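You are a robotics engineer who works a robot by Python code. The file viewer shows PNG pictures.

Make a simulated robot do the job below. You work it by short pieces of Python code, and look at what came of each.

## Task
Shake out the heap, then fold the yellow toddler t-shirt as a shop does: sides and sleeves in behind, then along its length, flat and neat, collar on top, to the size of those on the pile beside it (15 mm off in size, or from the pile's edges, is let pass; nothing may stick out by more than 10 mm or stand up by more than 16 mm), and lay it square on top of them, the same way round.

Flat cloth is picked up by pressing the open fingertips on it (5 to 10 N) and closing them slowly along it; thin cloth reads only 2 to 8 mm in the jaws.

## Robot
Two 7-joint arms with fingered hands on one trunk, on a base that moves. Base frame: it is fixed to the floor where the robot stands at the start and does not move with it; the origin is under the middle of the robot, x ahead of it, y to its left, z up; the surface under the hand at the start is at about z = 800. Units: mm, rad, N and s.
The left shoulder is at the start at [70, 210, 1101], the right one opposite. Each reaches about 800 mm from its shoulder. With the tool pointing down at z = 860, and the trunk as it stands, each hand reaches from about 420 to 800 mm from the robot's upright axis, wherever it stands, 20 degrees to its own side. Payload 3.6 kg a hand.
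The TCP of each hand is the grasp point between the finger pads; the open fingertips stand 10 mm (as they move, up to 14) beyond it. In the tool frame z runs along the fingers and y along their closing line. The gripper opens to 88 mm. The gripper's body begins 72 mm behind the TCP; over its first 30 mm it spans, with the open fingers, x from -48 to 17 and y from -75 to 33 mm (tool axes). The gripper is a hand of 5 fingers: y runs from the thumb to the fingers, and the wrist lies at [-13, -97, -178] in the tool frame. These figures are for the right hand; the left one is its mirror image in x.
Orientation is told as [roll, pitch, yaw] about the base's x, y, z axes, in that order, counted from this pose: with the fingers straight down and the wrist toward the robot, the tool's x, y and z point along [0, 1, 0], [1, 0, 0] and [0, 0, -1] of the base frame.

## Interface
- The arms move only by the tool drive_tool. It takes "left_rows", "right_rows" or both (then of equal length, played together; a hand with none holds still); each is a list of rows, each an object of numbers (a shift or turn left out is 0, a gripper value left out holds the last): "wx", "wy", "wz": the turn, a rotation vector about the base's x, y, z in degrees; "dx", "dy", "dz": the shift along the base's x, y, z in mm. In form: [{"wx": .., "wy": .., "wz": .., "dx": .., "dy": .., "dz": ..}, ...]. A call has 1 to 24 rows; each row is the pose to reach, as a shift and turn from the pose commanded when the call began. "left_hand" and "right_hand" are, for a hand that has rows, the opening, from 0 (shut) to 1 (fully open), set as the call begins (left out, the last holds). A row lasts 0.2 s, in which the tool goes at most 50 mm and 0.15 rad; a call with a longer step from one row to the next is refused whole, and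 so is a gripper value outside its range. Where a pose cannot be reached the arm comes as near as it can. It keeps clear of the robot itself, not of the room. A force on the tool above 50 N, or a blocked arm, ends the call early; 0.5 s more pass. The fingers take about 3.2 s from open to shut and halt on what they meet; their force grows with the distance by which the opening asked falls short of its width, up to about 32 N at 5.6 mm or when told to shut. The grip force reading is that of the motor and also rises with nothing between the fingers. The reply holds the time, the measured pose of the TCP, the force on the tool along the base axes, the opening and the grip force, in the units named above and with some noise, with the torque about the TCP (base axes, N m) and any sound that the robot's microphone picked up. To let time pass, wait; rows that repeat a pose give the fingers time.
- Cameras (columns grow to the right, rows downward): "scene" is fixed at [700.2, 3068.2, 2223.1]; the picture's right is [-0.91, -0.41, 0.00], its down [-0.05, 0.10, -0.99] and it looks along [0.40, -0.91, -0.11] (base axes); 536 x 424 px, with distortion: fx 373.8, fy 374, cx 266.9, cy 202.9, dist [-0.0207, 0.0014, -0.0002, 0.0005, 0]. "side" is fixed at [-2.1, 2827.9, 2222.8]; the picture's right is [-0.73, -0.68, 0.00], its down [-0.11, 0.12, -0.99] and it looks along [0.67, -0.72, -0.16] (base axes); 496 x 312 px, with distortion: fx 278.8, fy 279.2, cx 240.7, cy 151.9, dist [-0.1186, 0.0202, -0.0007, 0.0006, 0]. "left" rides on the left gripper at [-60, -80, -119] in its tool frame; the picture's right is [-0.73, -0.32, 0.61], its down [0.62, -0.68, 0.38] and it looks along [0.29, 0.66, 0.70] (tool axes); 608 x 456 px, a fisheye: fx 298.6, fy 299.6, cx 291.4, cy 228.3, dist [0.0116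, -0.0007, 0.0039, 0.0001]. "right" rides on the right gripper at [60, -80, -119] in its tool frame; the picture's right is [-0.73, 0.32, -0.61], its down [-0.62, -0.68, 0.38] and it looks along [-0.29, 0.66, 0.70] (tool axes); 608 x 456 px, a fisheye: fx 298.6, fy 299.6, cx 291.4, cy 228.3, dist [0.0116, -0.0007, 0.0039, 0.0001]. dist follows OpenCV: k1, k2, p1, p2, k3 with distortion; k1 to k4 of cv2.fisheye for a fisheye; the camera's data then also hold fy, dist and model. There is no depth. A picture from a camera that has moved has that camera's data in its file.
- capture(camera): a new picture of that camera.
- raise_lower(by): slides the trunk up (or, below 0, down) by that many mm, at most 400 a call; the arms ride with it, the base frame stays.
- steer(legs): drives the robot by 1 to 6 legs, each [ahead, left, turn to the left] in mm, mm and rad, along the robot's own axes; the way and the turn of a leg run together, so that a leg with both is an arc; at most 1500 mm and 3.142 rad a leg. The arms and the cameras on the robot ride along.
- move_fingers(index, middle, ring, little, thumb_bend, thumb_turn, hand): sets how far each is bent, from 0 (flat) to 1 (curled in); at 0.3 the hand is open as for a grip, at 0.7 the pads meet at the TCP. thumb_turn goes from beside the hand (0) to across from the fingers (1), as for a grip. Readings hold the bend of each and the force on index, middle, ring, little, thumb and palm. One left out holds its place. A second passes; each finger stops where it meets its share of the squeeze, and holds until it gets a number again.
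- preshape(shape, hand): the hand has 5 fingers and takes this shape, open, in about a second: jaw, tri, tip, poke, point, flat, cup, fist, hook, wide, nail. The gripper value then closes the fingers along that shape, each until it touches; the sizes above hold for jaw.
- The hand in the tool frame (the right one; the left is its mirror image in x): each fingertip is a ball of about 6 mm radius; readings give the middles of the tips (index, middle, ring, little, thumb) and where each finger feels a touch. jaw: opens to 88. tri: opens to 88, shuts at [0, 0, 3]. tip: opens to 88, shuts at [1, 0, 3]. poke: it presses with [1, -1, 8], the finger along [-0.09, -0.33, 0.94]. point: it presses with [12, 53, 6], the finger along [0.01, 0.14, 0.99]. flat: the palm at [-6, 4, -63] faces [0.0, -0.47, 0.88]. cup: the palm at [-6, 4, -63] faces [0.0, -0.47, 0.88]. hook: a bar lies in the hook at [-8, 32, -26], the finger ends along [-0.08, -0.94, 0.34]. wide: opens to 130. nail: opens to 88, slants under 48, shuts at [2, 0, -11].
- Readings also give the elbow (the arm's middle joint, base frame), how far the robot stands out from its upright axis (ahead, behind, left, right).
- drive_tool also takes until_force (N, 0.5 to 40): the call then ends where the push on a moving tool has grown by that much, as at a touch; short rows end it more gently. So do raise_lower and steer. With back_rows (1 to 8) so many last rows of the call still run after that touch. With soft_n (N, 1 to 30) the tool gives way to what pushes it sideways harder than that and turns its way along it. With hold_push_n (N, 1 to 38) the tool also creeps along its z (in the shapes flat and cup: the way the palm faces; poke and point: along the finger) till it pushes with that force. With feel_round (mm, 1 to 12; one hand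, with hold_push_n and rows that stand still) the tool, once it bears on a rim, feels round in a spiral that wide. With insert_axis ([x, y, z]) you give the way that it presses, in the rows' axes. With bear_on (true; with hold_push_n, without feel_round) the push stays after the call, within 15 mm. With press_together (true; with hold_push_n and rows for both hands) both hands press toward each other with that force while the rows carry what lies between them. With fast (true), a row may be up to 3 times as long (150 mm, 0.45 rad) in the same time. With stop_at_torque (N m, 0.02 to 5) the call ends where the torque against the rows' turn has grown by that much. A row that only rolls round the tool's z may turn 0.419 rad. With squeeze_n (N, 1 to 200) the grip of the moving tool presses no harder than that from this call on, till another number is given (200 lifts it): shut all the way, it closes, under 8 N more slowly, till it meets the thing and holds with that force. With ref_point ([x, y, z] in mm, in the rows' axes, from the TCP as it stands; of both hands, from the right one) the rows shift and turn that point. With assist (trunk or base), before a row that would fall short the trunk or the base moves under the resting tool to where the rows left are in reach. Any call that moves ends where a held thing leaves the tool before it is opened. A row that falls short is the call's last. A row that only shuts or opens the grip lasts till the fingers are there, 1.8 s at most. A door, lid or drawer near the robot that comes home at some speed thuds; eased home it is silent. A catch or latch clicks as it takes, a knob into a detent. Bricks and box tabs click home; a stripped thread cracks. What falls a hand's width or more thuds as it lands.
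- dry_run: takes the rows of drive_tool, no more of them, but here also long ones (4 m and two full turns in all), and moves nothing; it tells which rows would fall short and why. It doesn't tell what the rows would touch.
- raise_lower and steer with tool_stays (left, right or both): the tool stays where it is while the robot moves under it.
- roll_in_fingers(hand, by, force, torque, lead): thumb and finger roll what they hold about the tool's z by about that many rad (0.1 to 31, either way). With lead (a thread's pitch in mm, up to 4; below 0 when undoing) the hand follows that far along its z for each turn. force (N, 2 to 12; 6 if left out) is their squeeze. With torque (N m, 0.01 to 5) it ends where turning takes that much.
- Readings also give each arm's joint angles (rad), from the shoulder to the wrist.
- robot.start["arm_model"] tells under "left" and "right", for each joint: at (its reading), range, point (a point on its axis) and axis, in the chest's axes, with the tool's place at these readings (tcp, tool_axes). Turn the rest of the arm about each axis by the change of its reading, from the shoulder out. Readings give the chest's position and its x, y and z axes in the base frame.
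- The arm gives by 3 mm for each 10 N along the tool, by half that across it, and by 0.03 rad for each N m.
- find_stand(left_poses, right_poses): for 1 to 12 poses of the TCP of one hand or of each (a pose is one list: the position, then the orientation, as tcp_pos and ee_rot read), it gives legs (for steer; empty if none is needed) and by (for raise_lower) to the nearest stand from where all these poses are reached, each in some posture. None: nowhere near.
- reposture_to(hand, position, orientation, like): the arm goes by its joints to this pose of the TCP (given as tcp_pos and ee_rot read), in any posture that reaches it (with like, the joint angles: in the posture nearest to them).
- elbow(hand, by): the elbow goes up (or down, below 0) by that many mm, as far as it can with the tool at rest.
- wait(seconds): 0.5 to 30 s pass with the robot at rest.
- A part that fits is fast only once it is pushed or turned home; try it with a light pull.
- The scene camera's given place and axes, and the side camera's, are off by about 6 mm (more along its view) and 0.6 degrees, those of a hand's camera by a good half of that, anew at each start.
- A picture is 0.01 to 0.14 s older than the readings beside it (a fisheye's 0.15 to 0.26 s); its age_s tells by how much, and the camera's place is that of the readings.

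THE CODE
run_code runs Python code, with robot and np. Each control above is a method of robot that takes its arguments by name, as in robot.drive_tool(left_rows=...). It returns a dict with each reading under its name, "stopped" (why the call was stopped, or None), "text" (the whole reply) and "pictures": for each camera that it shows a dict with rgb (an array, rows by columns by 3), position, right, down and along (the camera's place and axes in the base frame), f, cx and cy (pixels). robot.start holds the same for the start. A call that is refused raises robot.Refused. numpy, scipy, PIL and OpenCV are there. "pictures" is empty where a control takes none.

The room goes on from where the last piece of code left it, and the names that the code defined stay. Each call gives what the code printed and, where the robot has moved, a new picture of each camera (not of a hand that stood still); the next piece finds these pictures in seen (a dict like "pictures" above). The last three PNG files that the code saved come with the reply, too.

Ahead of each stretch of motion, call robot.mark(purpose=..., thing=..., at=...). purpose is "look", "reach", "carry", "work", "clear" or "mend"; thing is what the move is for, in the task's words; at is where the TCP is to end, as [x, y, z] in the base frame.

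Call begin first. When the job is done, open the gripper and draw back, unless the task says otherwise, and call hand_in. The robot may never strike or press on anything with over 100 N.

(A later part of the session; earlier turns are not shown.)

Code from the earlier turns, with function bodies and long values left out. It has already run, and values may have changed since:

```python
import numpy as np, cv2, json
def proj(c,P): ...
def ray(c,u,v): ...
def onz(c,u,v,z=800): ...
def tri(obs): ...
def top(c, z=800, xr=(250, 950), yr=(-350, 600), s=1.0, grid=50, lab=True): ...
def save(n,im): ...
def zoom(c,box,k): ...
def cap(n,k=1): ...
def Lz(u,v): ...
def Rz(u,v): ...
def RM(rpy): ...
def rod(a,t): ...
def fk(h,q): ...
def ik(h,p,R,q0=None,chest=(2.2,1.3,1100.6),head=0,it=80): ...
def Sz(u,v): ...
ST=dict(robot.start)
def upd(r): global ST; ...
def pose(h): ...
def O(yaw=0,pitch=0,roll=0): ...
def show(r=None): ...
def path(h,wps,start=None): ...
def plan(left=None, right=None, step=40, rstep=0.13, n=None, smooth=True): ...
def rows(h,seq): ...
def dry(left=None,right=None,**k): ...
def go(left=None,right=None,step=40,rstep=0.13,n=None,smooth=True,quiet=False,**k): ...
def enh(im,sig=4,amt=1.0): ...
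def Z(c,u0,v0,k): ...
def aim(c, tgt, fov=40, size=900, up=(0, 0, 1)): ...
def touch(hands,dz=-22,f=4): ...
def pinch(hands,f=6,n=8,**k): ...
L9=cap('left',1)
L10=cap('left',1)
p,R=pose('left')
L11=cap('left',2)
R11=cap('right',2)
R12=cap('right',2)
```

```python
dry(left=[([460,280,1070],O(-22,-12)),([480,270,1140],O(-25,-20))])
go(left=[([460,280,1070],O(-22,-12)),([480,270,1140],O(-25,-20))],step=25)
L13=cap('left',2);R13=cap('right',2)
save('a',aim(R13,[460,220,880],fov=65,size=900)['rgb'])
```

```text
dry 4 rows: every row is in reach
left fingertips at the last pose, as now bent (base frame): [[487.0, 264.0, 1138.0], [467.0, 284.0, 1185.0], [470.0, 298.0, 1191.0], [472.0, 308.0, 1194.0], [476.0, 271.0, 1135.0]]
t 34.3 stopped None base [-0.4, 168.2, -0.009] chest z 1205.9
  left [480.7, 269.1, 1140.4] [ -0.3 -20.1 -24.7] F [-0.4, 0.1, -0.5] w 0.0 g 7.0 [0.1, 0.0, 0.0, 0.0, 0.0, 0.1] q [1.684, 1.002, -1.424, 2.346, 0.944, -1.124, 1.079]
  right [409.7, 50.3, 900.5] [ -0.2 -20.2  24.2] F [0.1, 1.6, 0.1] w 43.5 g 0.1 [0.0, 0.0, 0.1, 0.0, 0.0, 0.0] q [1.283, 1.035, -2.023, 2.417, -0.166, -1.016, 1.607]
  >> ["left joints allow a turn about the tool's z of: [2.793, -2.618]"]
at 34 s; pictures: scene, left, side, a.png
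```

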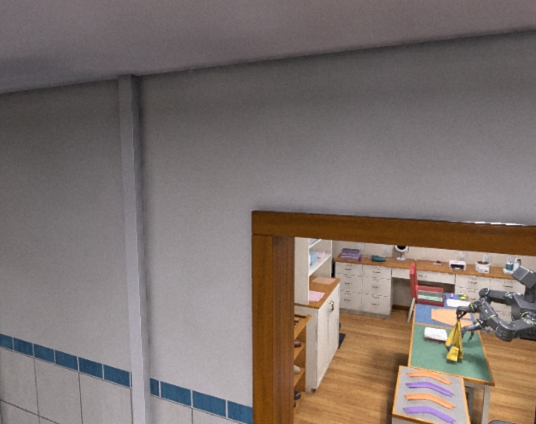

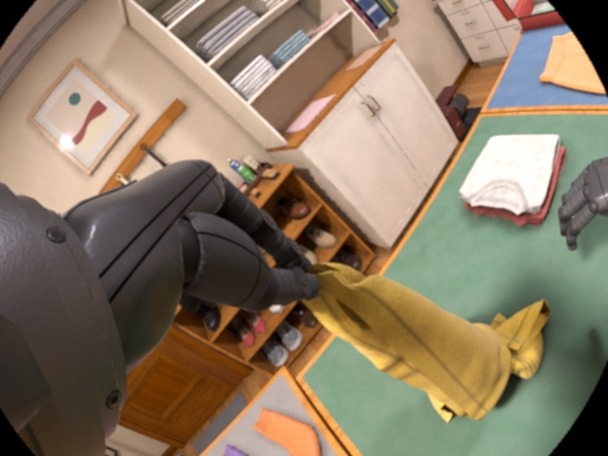

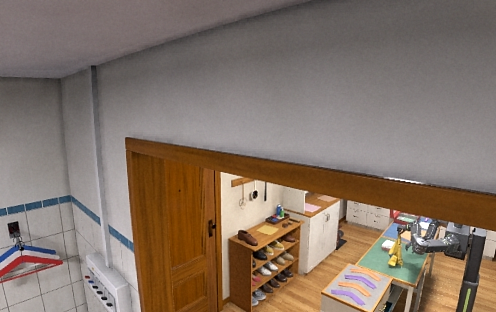

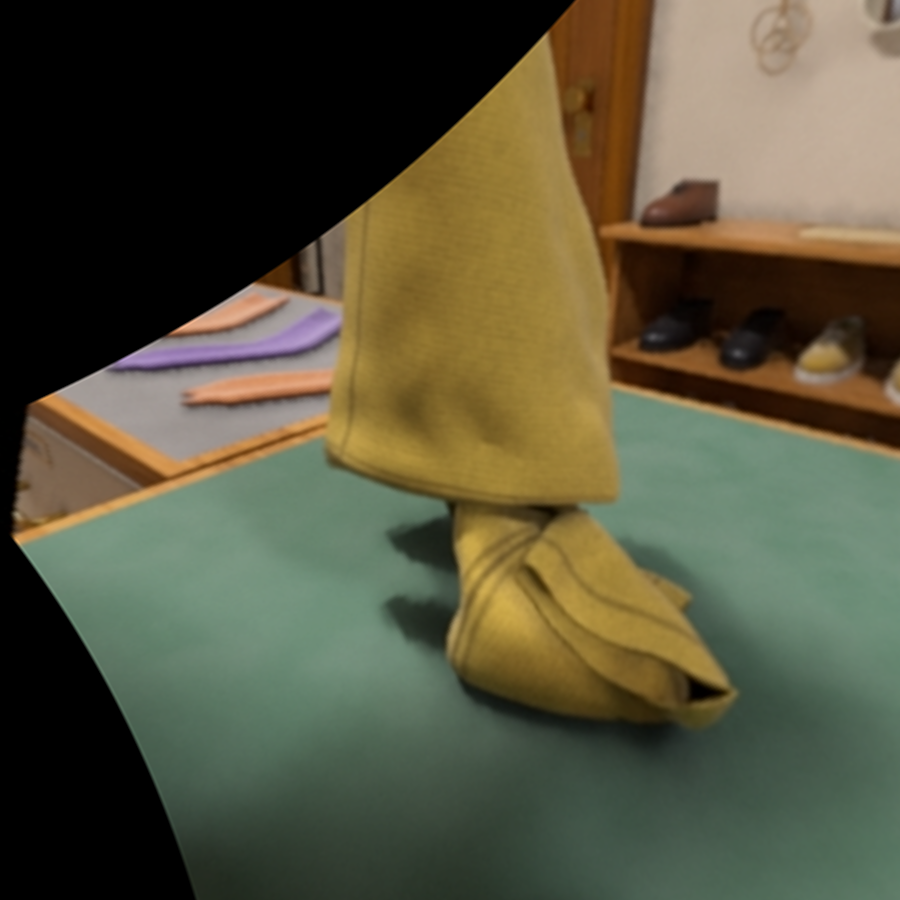

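```python
L13=cap('left',6);R13=cap('right',6)
vr=aim(R13,[450,220,880],fov=45,size=900); vl=aim(L13,[450,220,880],fov=45,size=900,up=(1,0,0))
save('a',enh(vr['rgb'],6)); save('b',enh(vl['rgb'],6))
save('c',np.hstack([zoom(cap('scene',4),(425,300,485,375),10),cv2.resize(zoom(cap('side',4),(375,220,420,275),10),(614,750))]))
```

```text
at 36 s; pictures: a.png, b.png, c.png
```

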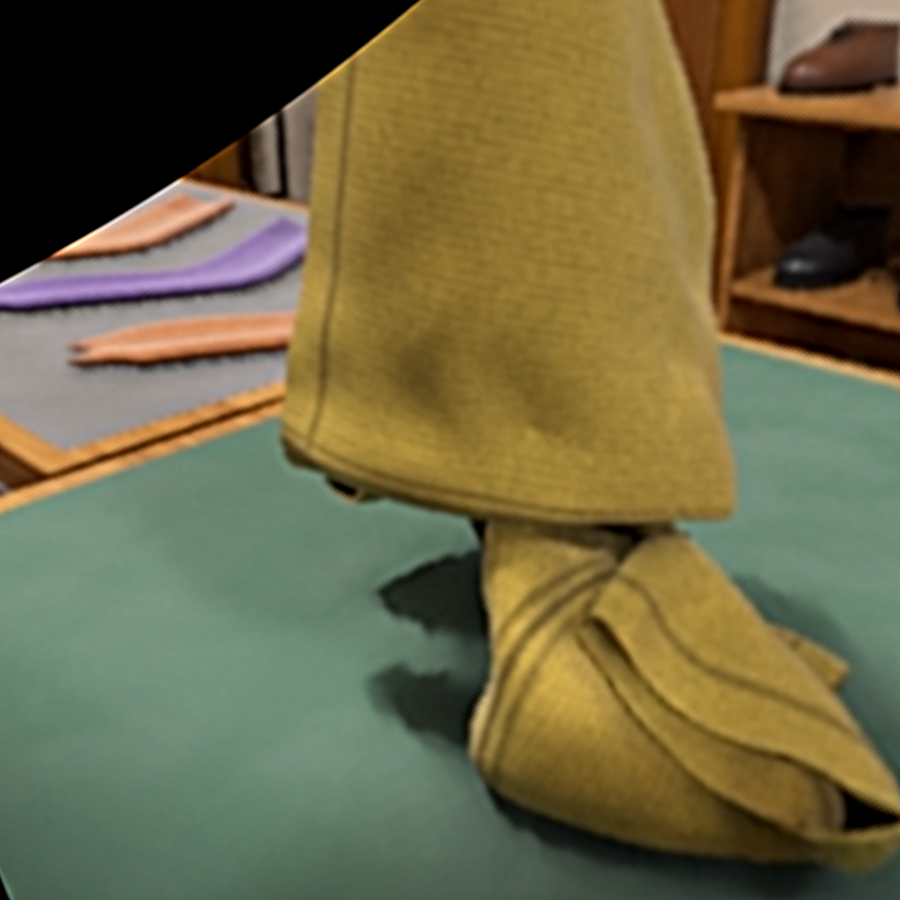

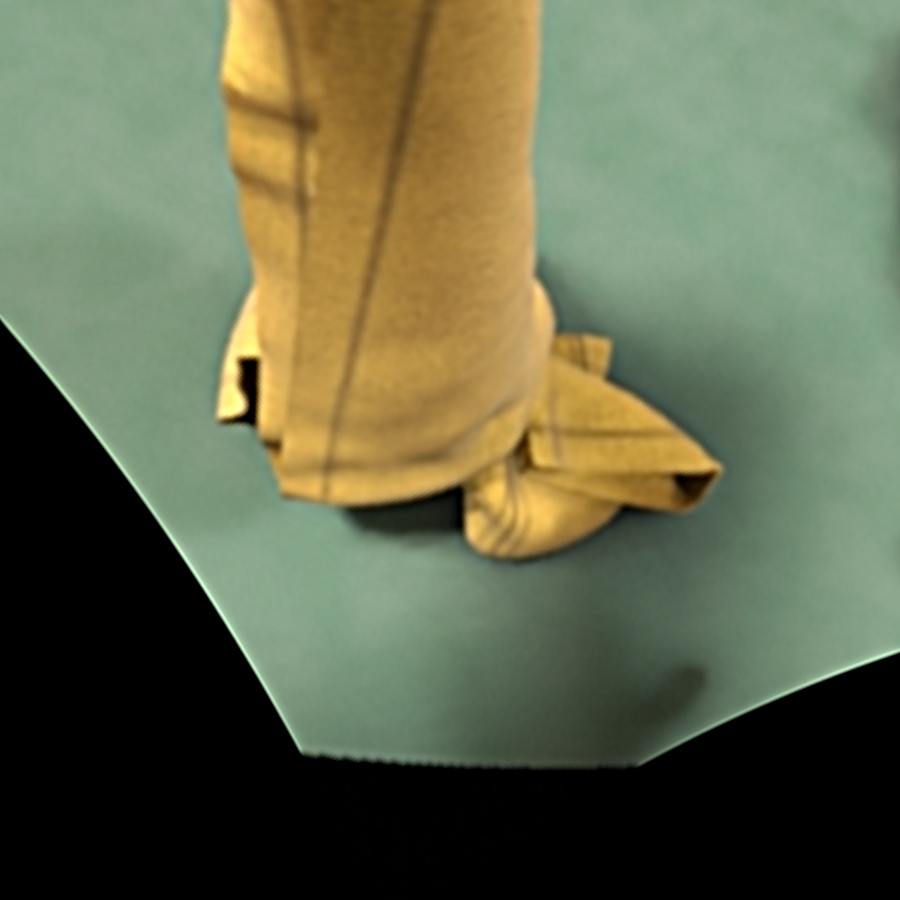

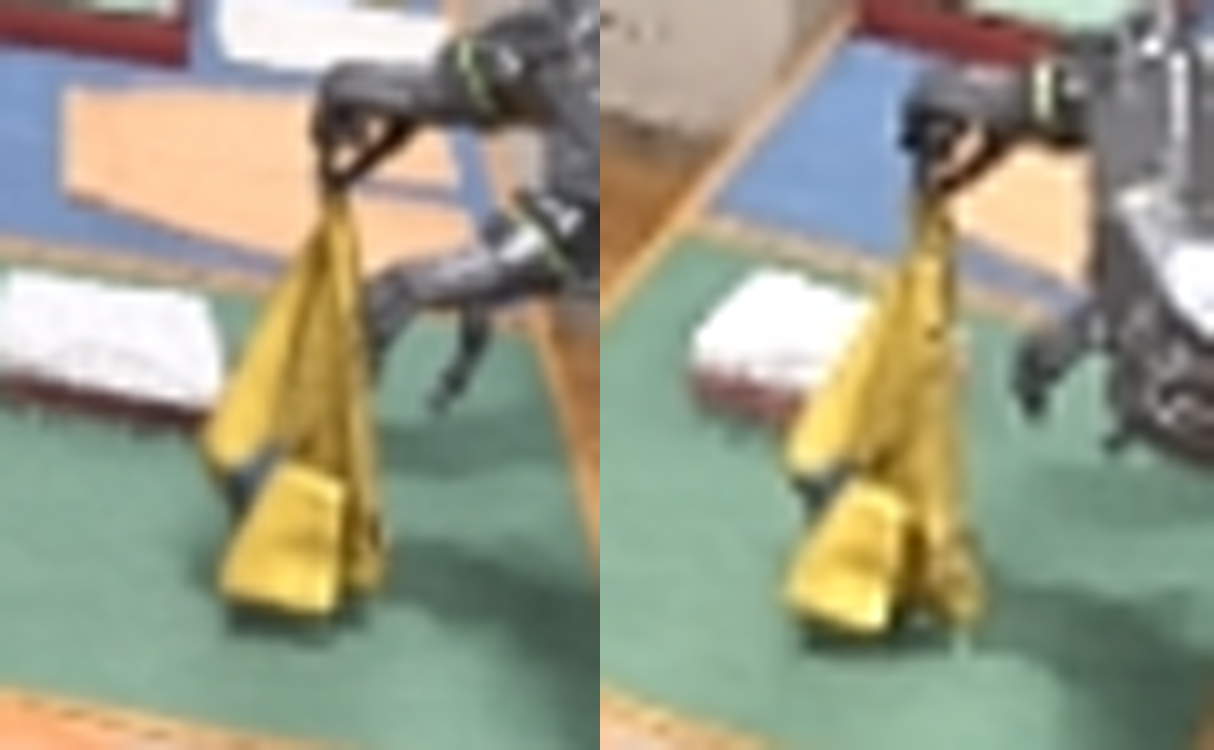

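```python
np.set_printoptions(precision=1,suppress=True)
print('corner',*tri([(vr,282,440),(vl,282,492)]))
print('stitch/seam',*tri([(vr,312,452),(vl,327,490)]))
def epi(c1,u,v,c2,ts):
    w=ray(c1,u,v); return [(np.round(c1['position']+w*t),np.round(proj(c2,c1['position']+w*t))) for t in ts]
for uv in [(400,490),(550,517),(735,515),(300,300),(400,300),(550,300)]:
    print(uv,epi(vr,*uv,vl,range(180,281,20)))
print(vr['position'],vl['position'])
```

```text
corner [438.5 273.7 869.4] [array([-8.7,  2.4]), array([ 4., -6.])]
stitch/seam [438.4 259.4 870.7] [array([-4.8,  1.4]), array([ 2.2, -3.2])]
(400, 490) [(array([391., 175., 906.]), array([609., 621.])), (array([403., 188., 897.]), array([559., 584.])), (array([416., 201., 888.]), array([511., 549.])), (array([428., 214., 879.]), array([467., 516.])), (array([440., 227., 870.]), array([425., 484.])), (array([453., 240., 862.]), array([385., 455.]))]
(550, 517) [(array([406., 156., 902.]), array([665., 574.])), (array([420., 166., 893.]), array([621., 535.])), (array([434., 177., 883.]), array([579., 497.])), (array([448., 188., 874.]), array([540., 463.])), (array([462., 199., 865.]), array([504., 430.])), (array([476., 210., 856.]), array([469., 399.]))]
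(735, 515) [(array([423., 131., 904.]), array([739., 521.])), (array([439., 140., 896.]), array([701., 478.])), (array([455., 148., 887.]), array([665., 438.])), (array([471., 156., 878.]), array([632., 401.])), (array([487., 164., 869.]), array([600., 365.])), (array([503., 172., 860.]), array([571., 332.]))]
(300, 300) [(array([387., 194., 935.]), array([573., 621.])), (array([399., 209., 930.]), array([514., 580.])), (array([411., 224., 924.]), array([457., 540.])), (array([423., 239., 919.]), array([403., 502.])), (array([435., 254., 913.]), array([351., 465.])), (array([447., 269., 908.]), array([301., 430.]))]
(400, 300) [(array([399., 183., 935.]), array([609., 578.])), (array([412., 197., 929.]), array([554., 533.])), (array([426., 211., 924.]), array([502., 491.])), (array([439., 225., 918.]), array([452., 450.])), (array([452., 239., 912.]), array([404., 411.])), (array([466., 252., 907.]), array([358., 374.]))]
(550, 300) [(array([416., 165., 935.]), array([669., 521.])), (array([431., 177., 929.]), array([621., 473.])), (array([446., 189., 924.]), array([574., 427.])), (array([461., 200., 918.]), array([530., 383.])), (array([476., 212., 913.]), array([488., 342.])), (array([491., 224., 907.]), array([448., 302.]))]
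[279.7  57.9 984.6] [ 350.4  265.9 1224.6]
at 36 s; pictures: none, as the robot has not moved
```

```python
robot.mark(purpose='reach',thing='yellow t-shirt, second hem corner',at=[450,260,810])
upd(robot.preshape(shape='tip',hand='right'))
a=dict(left=[([490,275,1075],O(-25,-18)),([560,290,1010],O(-25,-14)),([670,305,900],O(-25,-10))],
       right=[([412,80,915],O(28,-14)),([420,130,925],O(32,-8)),([435,200,925],O(35,0))])
dry(**a)
go(**a,step=22,right_hand=0.45)
L14=cap('left',3);R14=cap('right',3)
save('a',top(R14,z=805,xr=(330,650),yr=(80,400),s=3))
```

```text
dry 8 rows: every row is in reach
left fingertips at the last pose, as now bent (base frame): [[676.0, 299.0, 896.0], [663.0, 316.0, 948.0], [667.0, 330.0, 954.0], [670.0, 339.0, 958.0], [666.0, 306.0, 896.0]]
right fingertips at the last pose, as now bent (base frame): [[474.0, 227.0, 923.0], [436.0, 192.0, 961.0], [442.0, 179.0, 971.0], [446.0, 171.0, 974.0], [394.0, 171.0, 924.0]]
t 41.1 stopped None base [-0.4, 168.2, -0.009] chest z 1206.2
  left [670.0, 306.0, 900.1] [  0.4 -10.1 -25.2] F [-0.2, -0.2, 0.3] w 0.0 g 6.9 [0.0, 0.0, 0.0, 0.1, 0.0, 0.0] q [1.347, 0.621, -1.682, 1.319, 1.018, -0.531, 0.571]
  right [435.9, 199.5, 924.5] [ 0.2  0.  35.1] F [-0.1, 0.3, -0.1] w 38.5 g 0.1 [0.1, 0.0, 0.0, 0.0, 0.0, 0.0] q [1.557, 0.433, -1.908, 2.075, 0.73, -1.03, 1.337]
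  >> ["left joints allow a turn about the tool's z of: [0.0, -1.92]", "right joints allow a turn about the tool's z of: [2.094, -0.698]"]
at 41 s; pictures: scene, right, left, side, a.png
```

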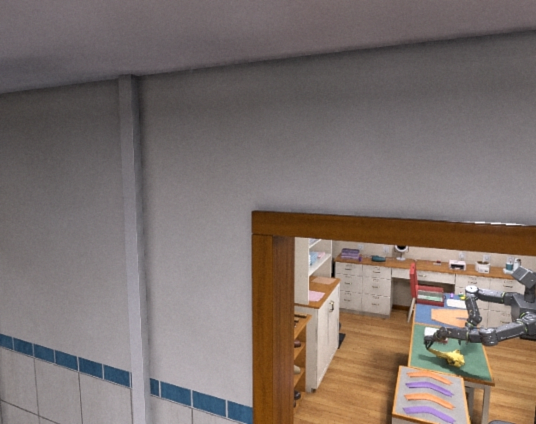

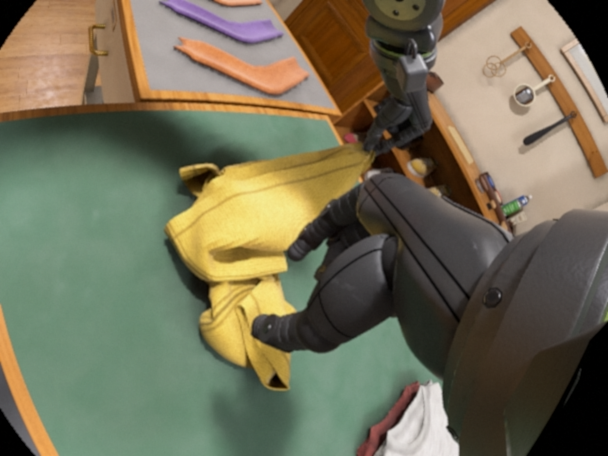

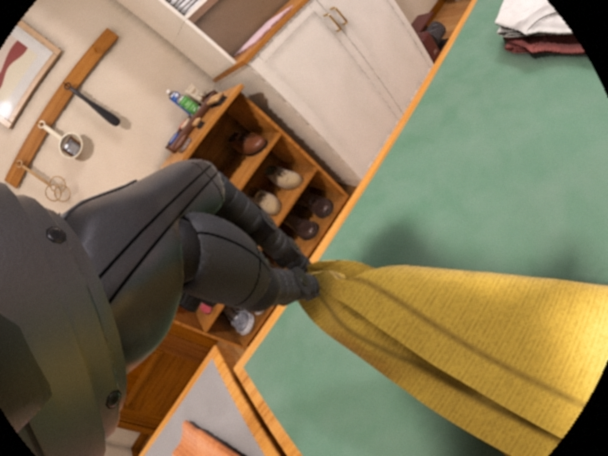

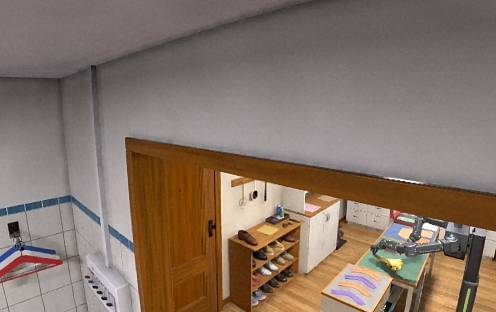

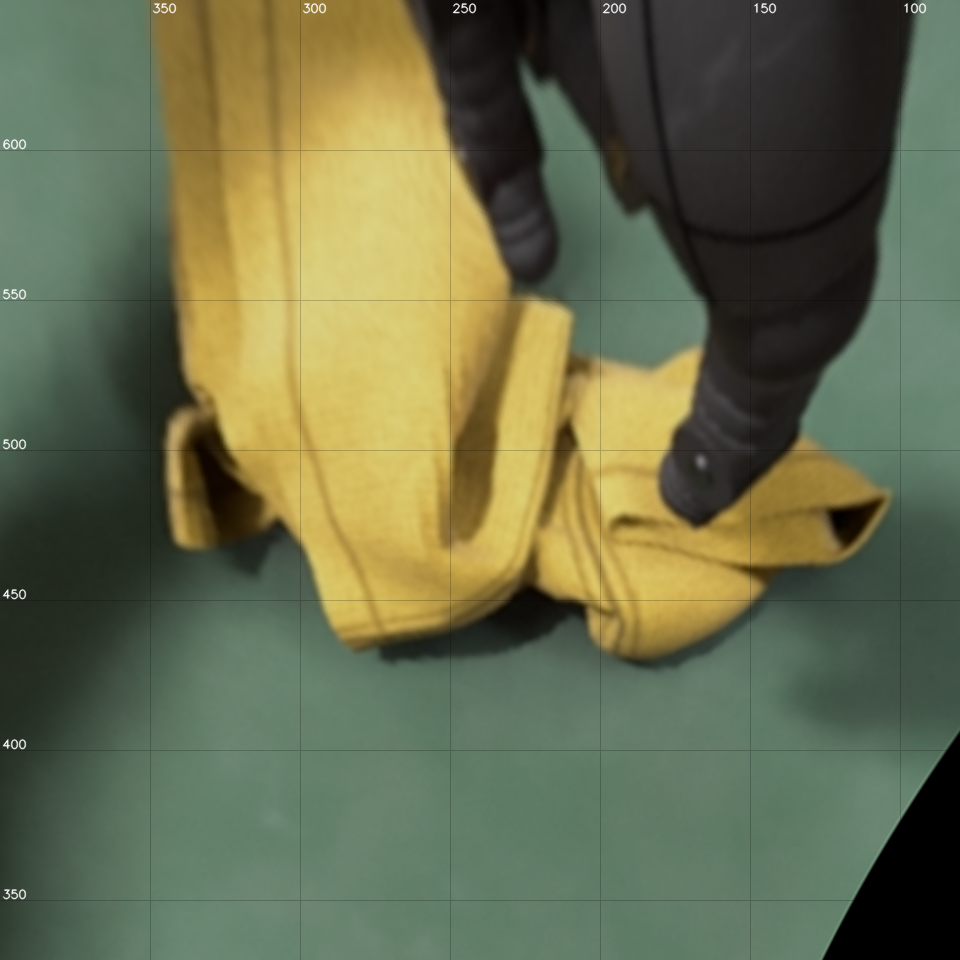

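```python
go(right=[([443,260,870],O(30)),([448,269,835],O(28))],right_hand=0.38,step=30,quiet=True)
R15=cap('right',2)
save('a',top(R15,z=808,xr=(400,550),yr=(200,350),s=6,grid=10))
show()
```

```text
t 42.3 stopped None base [-0.4, 168.2, -0.009] chest z 1205.0
  left [670.2, 306.6, 900.1] [  0.4 -10.1 -25.2] F [0.7, -0.5, 0.1] w 0.0 g 6.6 [0.1, 0.0, 0.0, 0.1, 0.0, 0.0] q [1.349, 0.623, -1.682, 1.321, 1.018, -0.534, 0.571]
  right [447.5, 269.6, 835.6] [-0.2  0.1 27.9] F [-0.3, -0.3, 0.5] w 32.2 g 0.1 [0.0, 0.1, 0.1, 0.0, 0.0, 0.0] q [1.337, 0.141, -1.943, 1.724, 0.565, -1.072, 1.492]
  >> ["right joints allow a turn about the tool's z of: [1.222, -0.698]"]
at 42 s; pictures: scene, right, side, a.png
```

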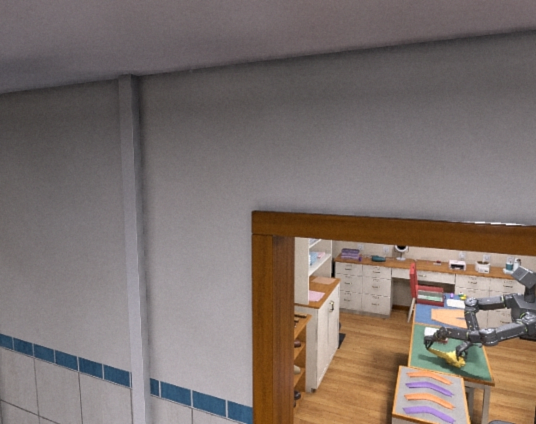

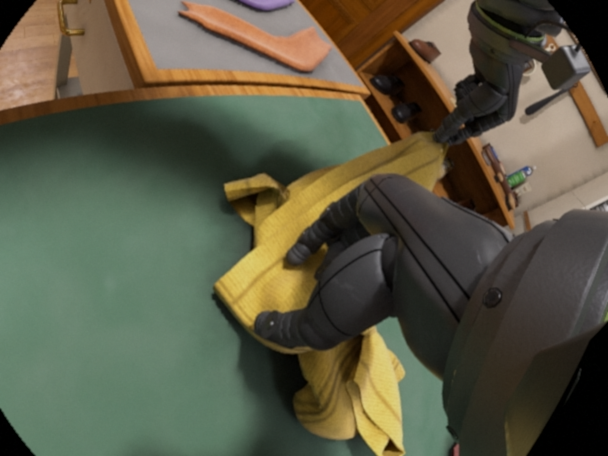

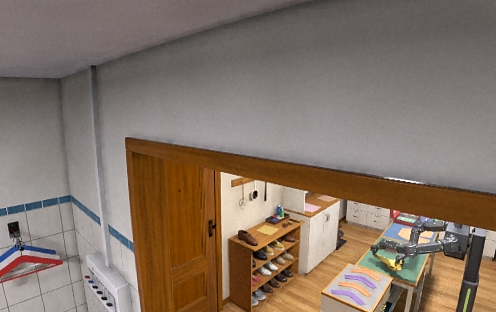

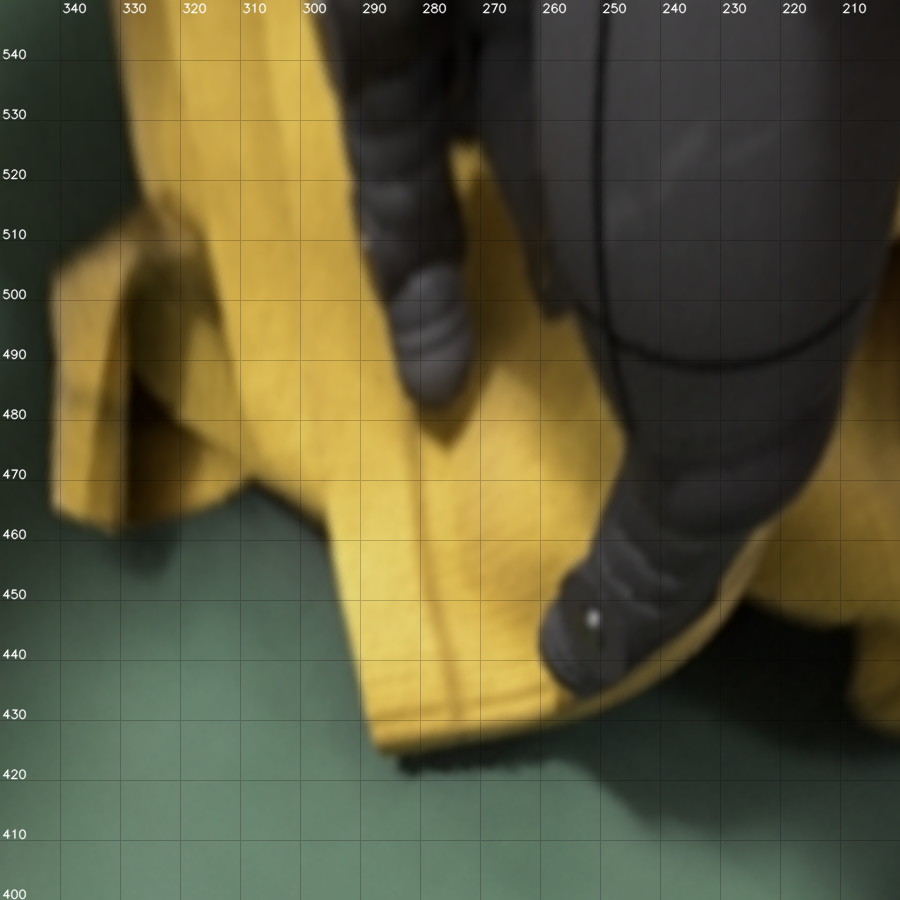

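```python
def press(hands,f=6,n=4,dz=-5):
    a={h+'_rows':[dict(dz=dz*min(1,(i+1)/2)) for i in range(n)] for h in hands}
    r=upd(robot.drive_tool(hold_push_n=f,**a)); show(); return r
go(right=[([440,269,826],O(26)),([438,268,817],O(26))],step=8,quiet=True)
press(['right'])
R16=cap('right',1)
robot.mark(purpose='work',thing='yellow t-shirt, pinch the second hem corner',at=[438,268,810])
pinch(['right'],f=6,n=4,squeeze_n=7); print(ST['right_fingertips'])
R17=cap('right',1)
robot.mark(purpose='work',thing='yellow t-shirt, lift by both hem corners',at=[420,200,1250])
p,R=pose('right')
go(right=[(p+[-5,0,55],O(24))],step=14)
R18=cap('right',1)
save('a',np.hstack([aim(R16,[438,268,805],fov=40,size=500)['rgb'],aim(R17,[438,268,805],fov=40,size=500)['rgb'],aim(R18,pose('right')[0],fov=50,size=500)['rgb']]))
```

```text
t 44.4 stopped None base [-0.4, 168.2, -0.009] chest z 1205.0
  left [669.9, 306.5, 899.9] [  0.3 -10.1 -25.2] F [0.3, -0.3, -0.1] w 0.0 g 7.5 [0.0, 0.0, 0.1, 0.1, 0.0, 0.0] q [1.349, 0.621, -1.682, 1.319, 1.019, -0.532, 0.569]
  right [437.9, 268.2, 816.7] [-0.2 -0.3 26.3] F [0.6, 1.5, 6.3] w 34.8 g 0.1 [0.0, 0.1, 0.1, 0.0, 0.0, 0.0] q [1.283, 0.136, -1.957, 1.717, 0.496, -1.096, 1.543]
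  >> ["right joints allow a turn about the tool's z of: [1.222, -0.873]"]
t 47.4 stopped None base [-0.4, 168.2, -0.009] chest z 1205.0
  left [669.7, 306.5, 900.2] [  0.3 -10.1 -25.2] F [-0.1, -0.7, -0.2] w 0.0 g 6.8 [0.1, 0.0, 0.1, 0.1, 0.0, 0.0] q [1.349, 0.621, -1.682, 1.319, 1.019, -0.532, 0.569]
  right [437.8, 268.4, 815.8] [-0.2 -0.2 26.3] F [0.7, 1.0, 6.6] w 0.2 g 6.7 [0.0, 0.0, 0.0, 0.0, 0.1, 0.0] q [1.279, 0.134, -1.955, 1.714, 0.496, -1.096, 1.539]
  >> ["right joints allow a turn about the tool's z of: [1.222, -0.873]"]
[[0.6, 13.9, 3.6], [-6.9, -1.7, -47.3], [-21.0, -5.8, -54.1], [-30.8, -5.5, -58.0], [1.4, 1.5, 1.7]]
t 48.8 stopped None base [-0.4, 168.2, -0.009] chest z 1205.5
  left [670.0, 306.5, 900.1] [  0.3 -10.1 -25.2] F [0.5, -0.7, 0.3] w 0.0 g 6.9 [0.0, 0.0, 0.0, 0.0, 0.1, 0.0] q [1.347, 0.623, -1.682, 1.319, 1.018, -0.532, 0.571]
  right [432.2, 267.6, 868.4] [-0.1  0.2 24. ] F [-0.1, -0.1, -0.8] w 0.0 g 7.0 [0.0, 0.0, 0.0, 0.0, 0.0, 0.1] q [1.368, 0.154, -1.887, 1.834, 0.602, -1.213, 1.552]
  >> ["right joints allow a turn about the tool's z of: [1.222, -0.873]"]
at 49 s; pictures: scene, right, side, a.png
```

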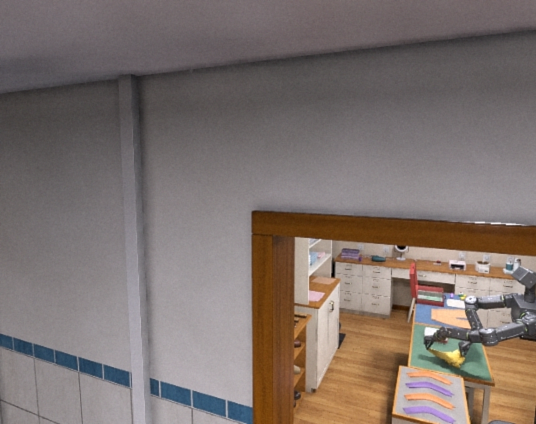

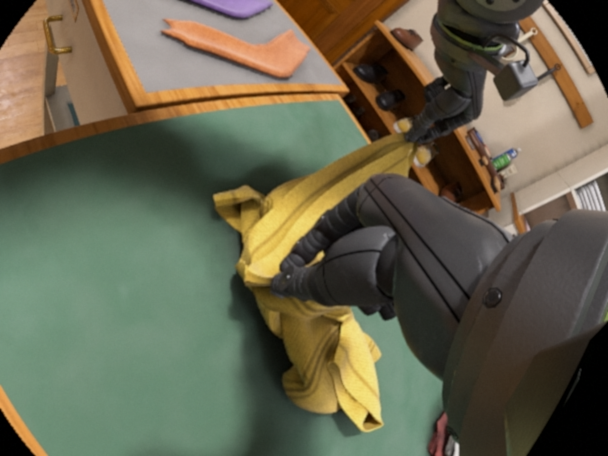

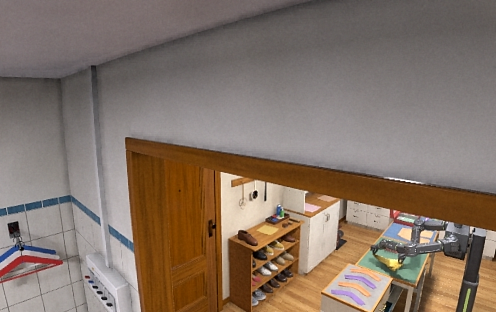

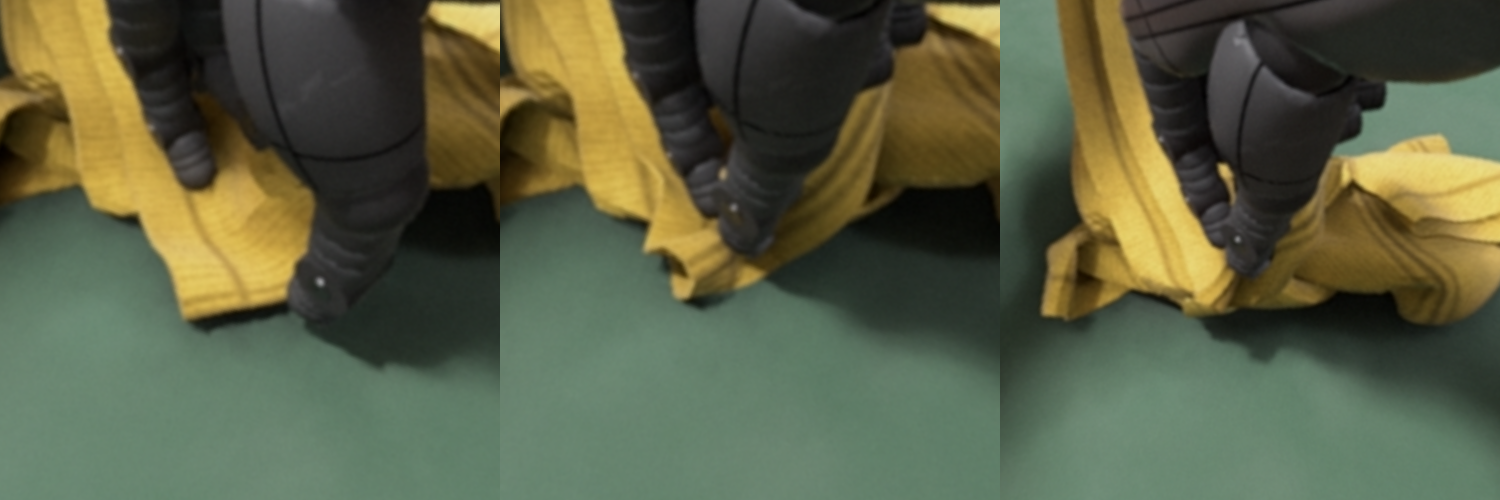

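```python
a=dict(left=[([660,310,980],O(-25,-12)),([630,320,1120],O(-25,-20)),([610,330,1270],O(-25,-28))],
       right=[([440,230,970],O(22,-8)),([455,170,1120],O(20,-20)),([470,130,1270],O(18,-28))])
dry(**a)
```

```text
dry 11 rows: every row is in reach
left fingertips at the last pose, as now bent (base frame): [[616.0, 323.0, 1269.0], [590.0, 346.0, 1312.0], [593.0, 360.0, 1317.0], [595.0, 370.0, 1320.0], [606.0, 330.0, 1265.0]]
right fingertips at the last pose, as now bent (base frame): [[483.0, 135.0, 1273.0], [449.0, 116.0, 1313.0], [449.0, 101.0, 1317.0], [449.0, 90.0, 1320.0], [472.0, 132.0, 1269.0]]
at 52 s; pictures: scene, side
```

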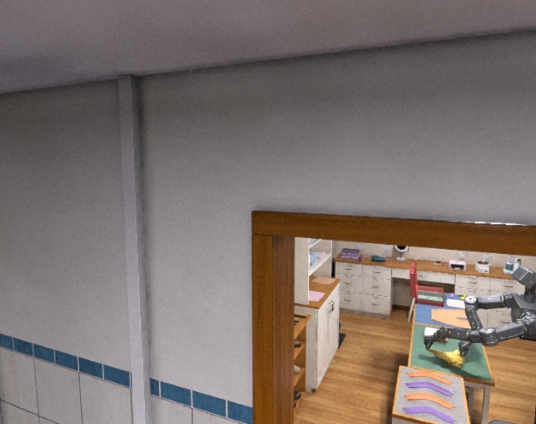

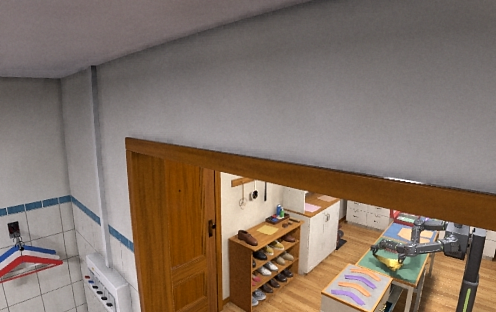

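```python
go(**a,step=32)
L19=cap('left',3);R19=cap('right',3)
def far():
    return np.hstack([zoom(cap('scene',4),(415,275,505,385),8),cv2.resize(zoom(cap('side',4),(365,205,440,290),10),(776,880))])
save('a',aim(R19,[540,230,1000],fov=80,size=900,up=(1,0,0.3))['rgb'])
save('b',aim(L19,[540,230,1000],fov=80,size=900,up=(1,0,0.3))['rgb'])
save('c',far())
```

```text
t 56.6 stopped stopped in row 4 (right hand): the held thing left the tool; the commanded pose is now the measured one base [-0.4, 168.2, -0.009] chest z 1205.1
  left [660.6, 308.8, 973.6] [ -0.2 -11.8 -25. ] F [-0.2, -0.1, -0.1] w 0.0 g 6.7 [0.1, 0.0, 0.1, 0.0, 0.1, 0.0] q [1.482, 0.714, -1.674, 1.487, 1.068, -0.628, 0.604]
  right [439.6, 233.0, 962.6] [ 0.1 -7.3 22.1] F [0.1, 0.6, -0.1] w 2.5 g 0.1 [0.0, 0.1, 0.0, 0.1, 0.1, 0.0] q [1.691, 0.26, -1.946, 2.098, 0.67, -1.23, 1.74]
  >> ["left joints allow a turn about the tool's z of: [0.175, -2.094]", "right joints allow a turn about the tool's z of: [1.571, -1.222]", 'stopped in row 4 (right hand): the held thing left the tool; the commanded pose is now the measured one']
at 57 s; pictures: scene, right, left, side, a.png, b.png, c.png
```

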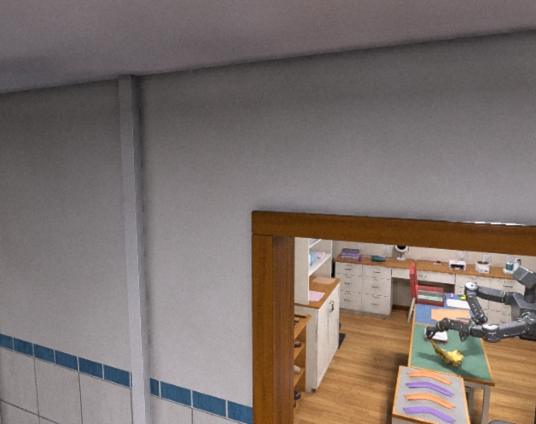

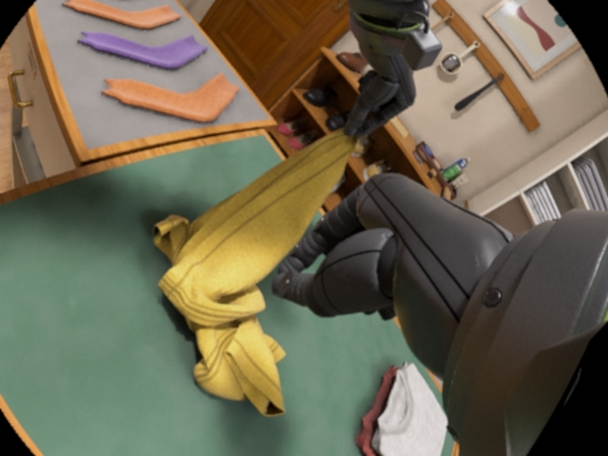

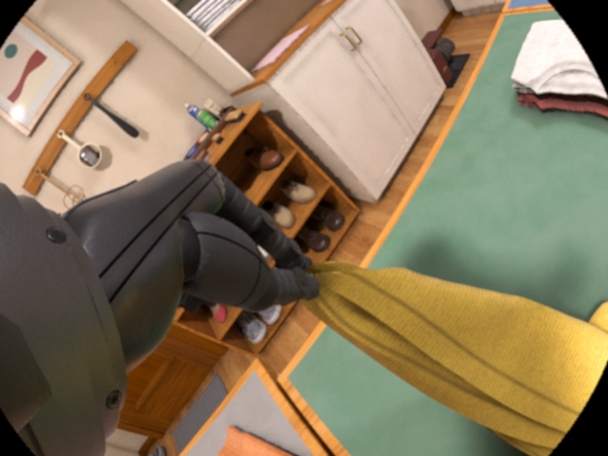

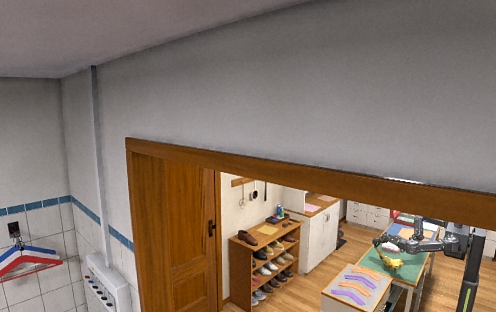

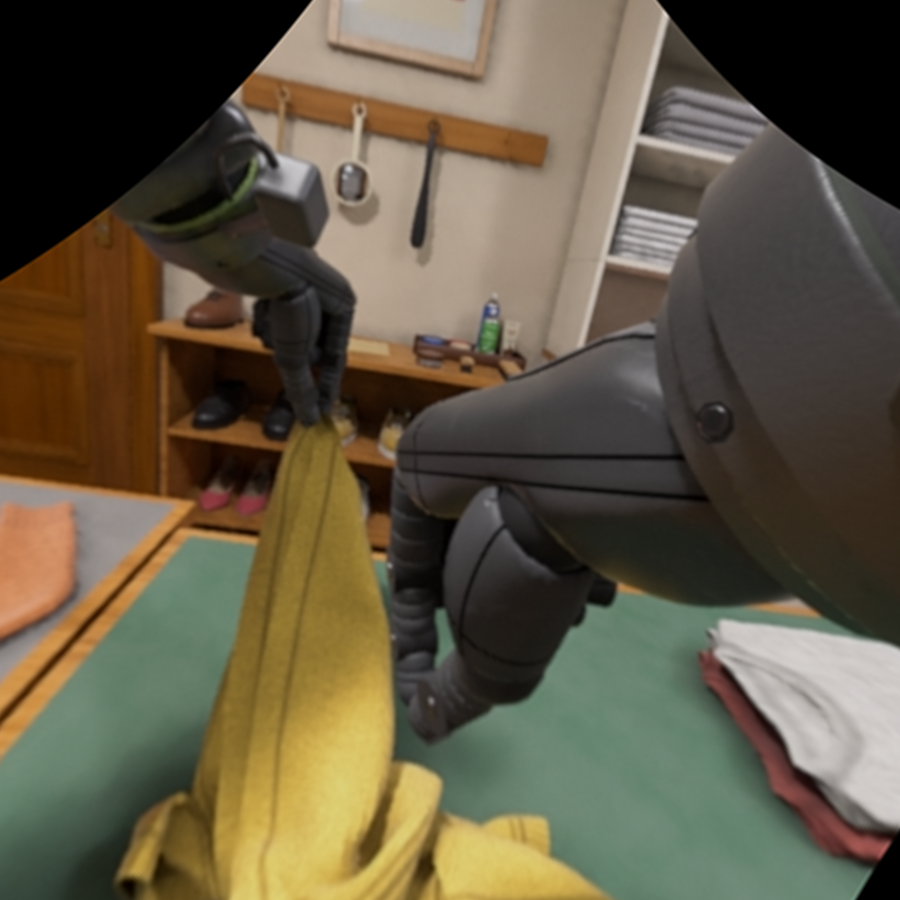

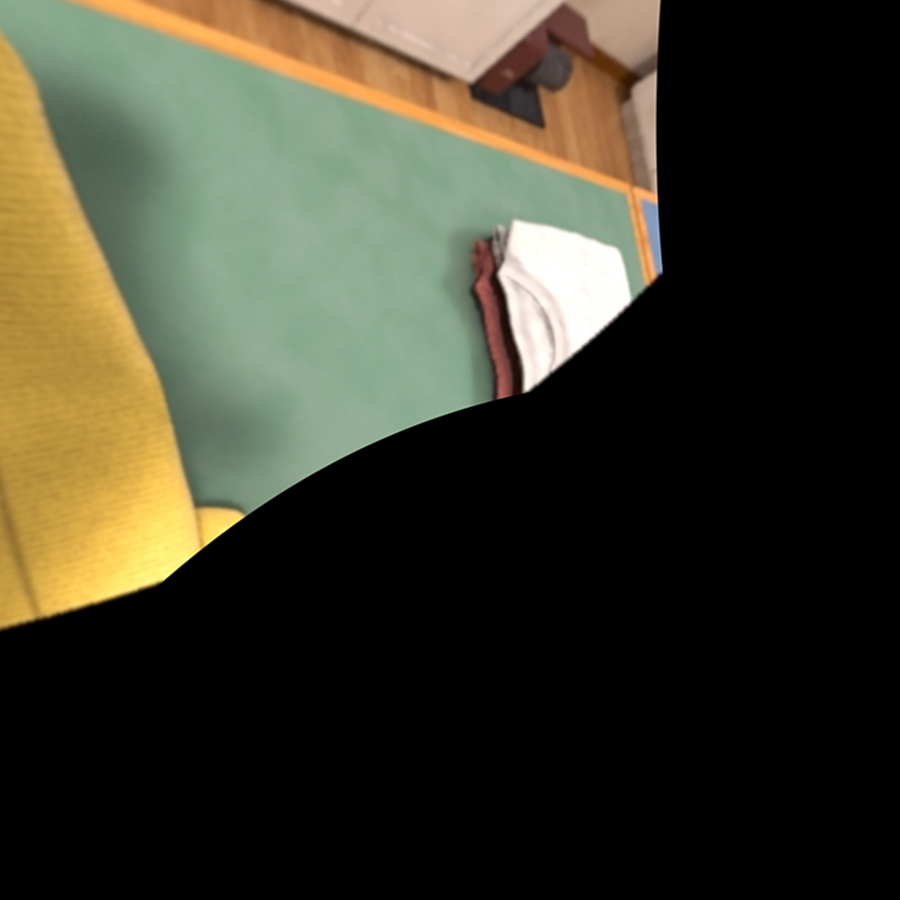

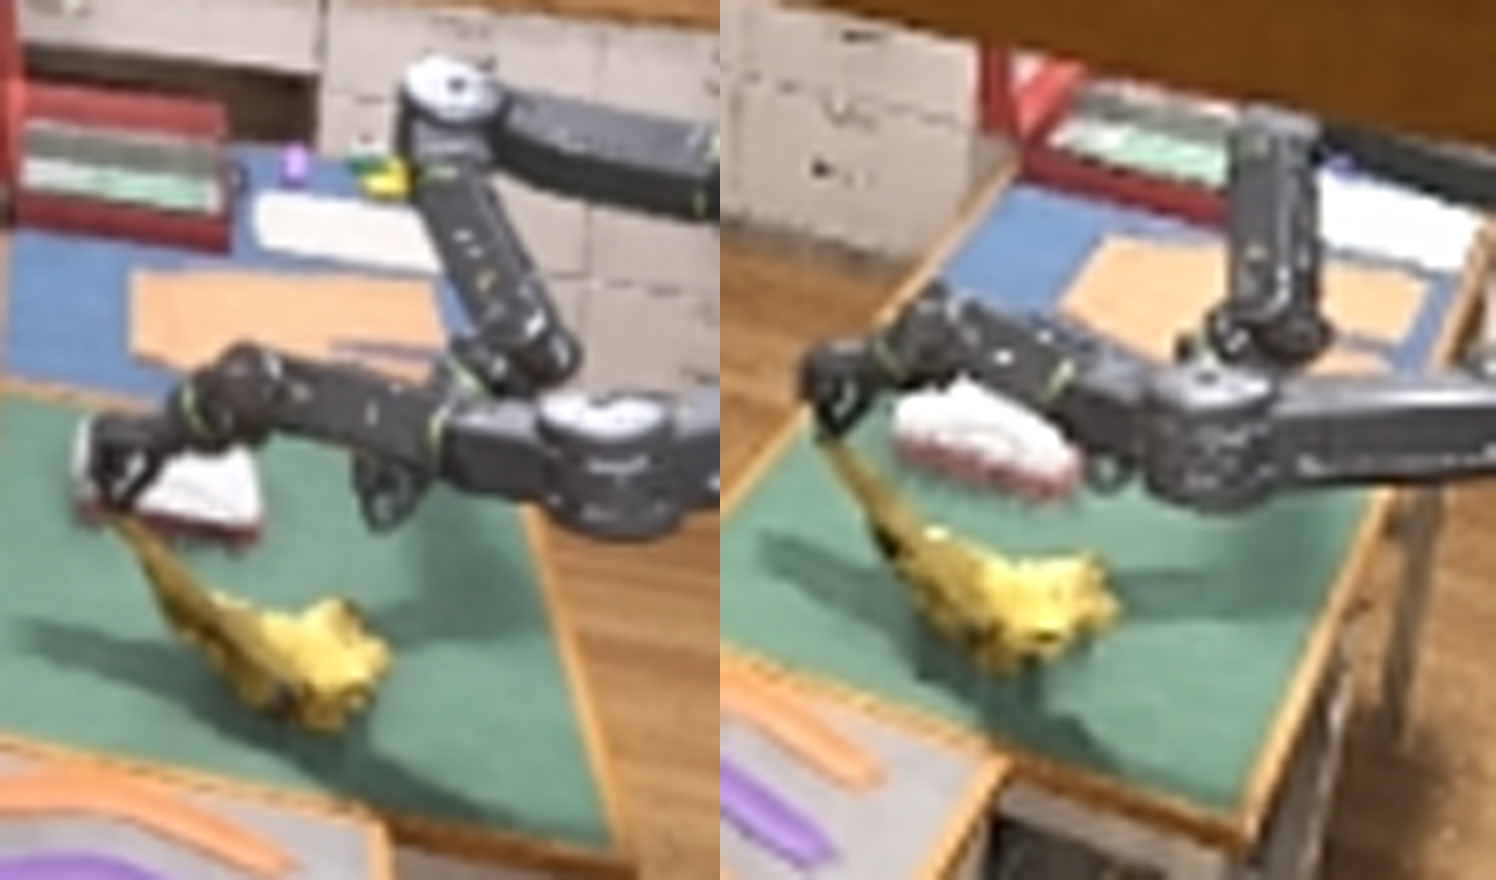

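```python
print(ST['right_fingertips'],ST['right_bend'])
save('a',enh(top(R19,z=810,xr=(380,580),yr=(170,370),s=5,grid=10),6))
save('b',enh(aim(R17,[438,268,808],fov=25,size=800)['rgb'],6))
save('c',enh(aim(R18,[432,267,865],fov=25,size=800)['rgb'],6))
```

```text
[[1.5, 9.4, 3.0], [-7.7, -4.6, -44.1], [-20.6, -5.6, -49.7], [-31.1, -6.9, -55.4], [-0.2, -1.6, 2.1]] [0.65, 0.97, 0.98, 0.99, 0.7, 1.0]
at 57 s; pictures: a.png, b.png, c.png
```

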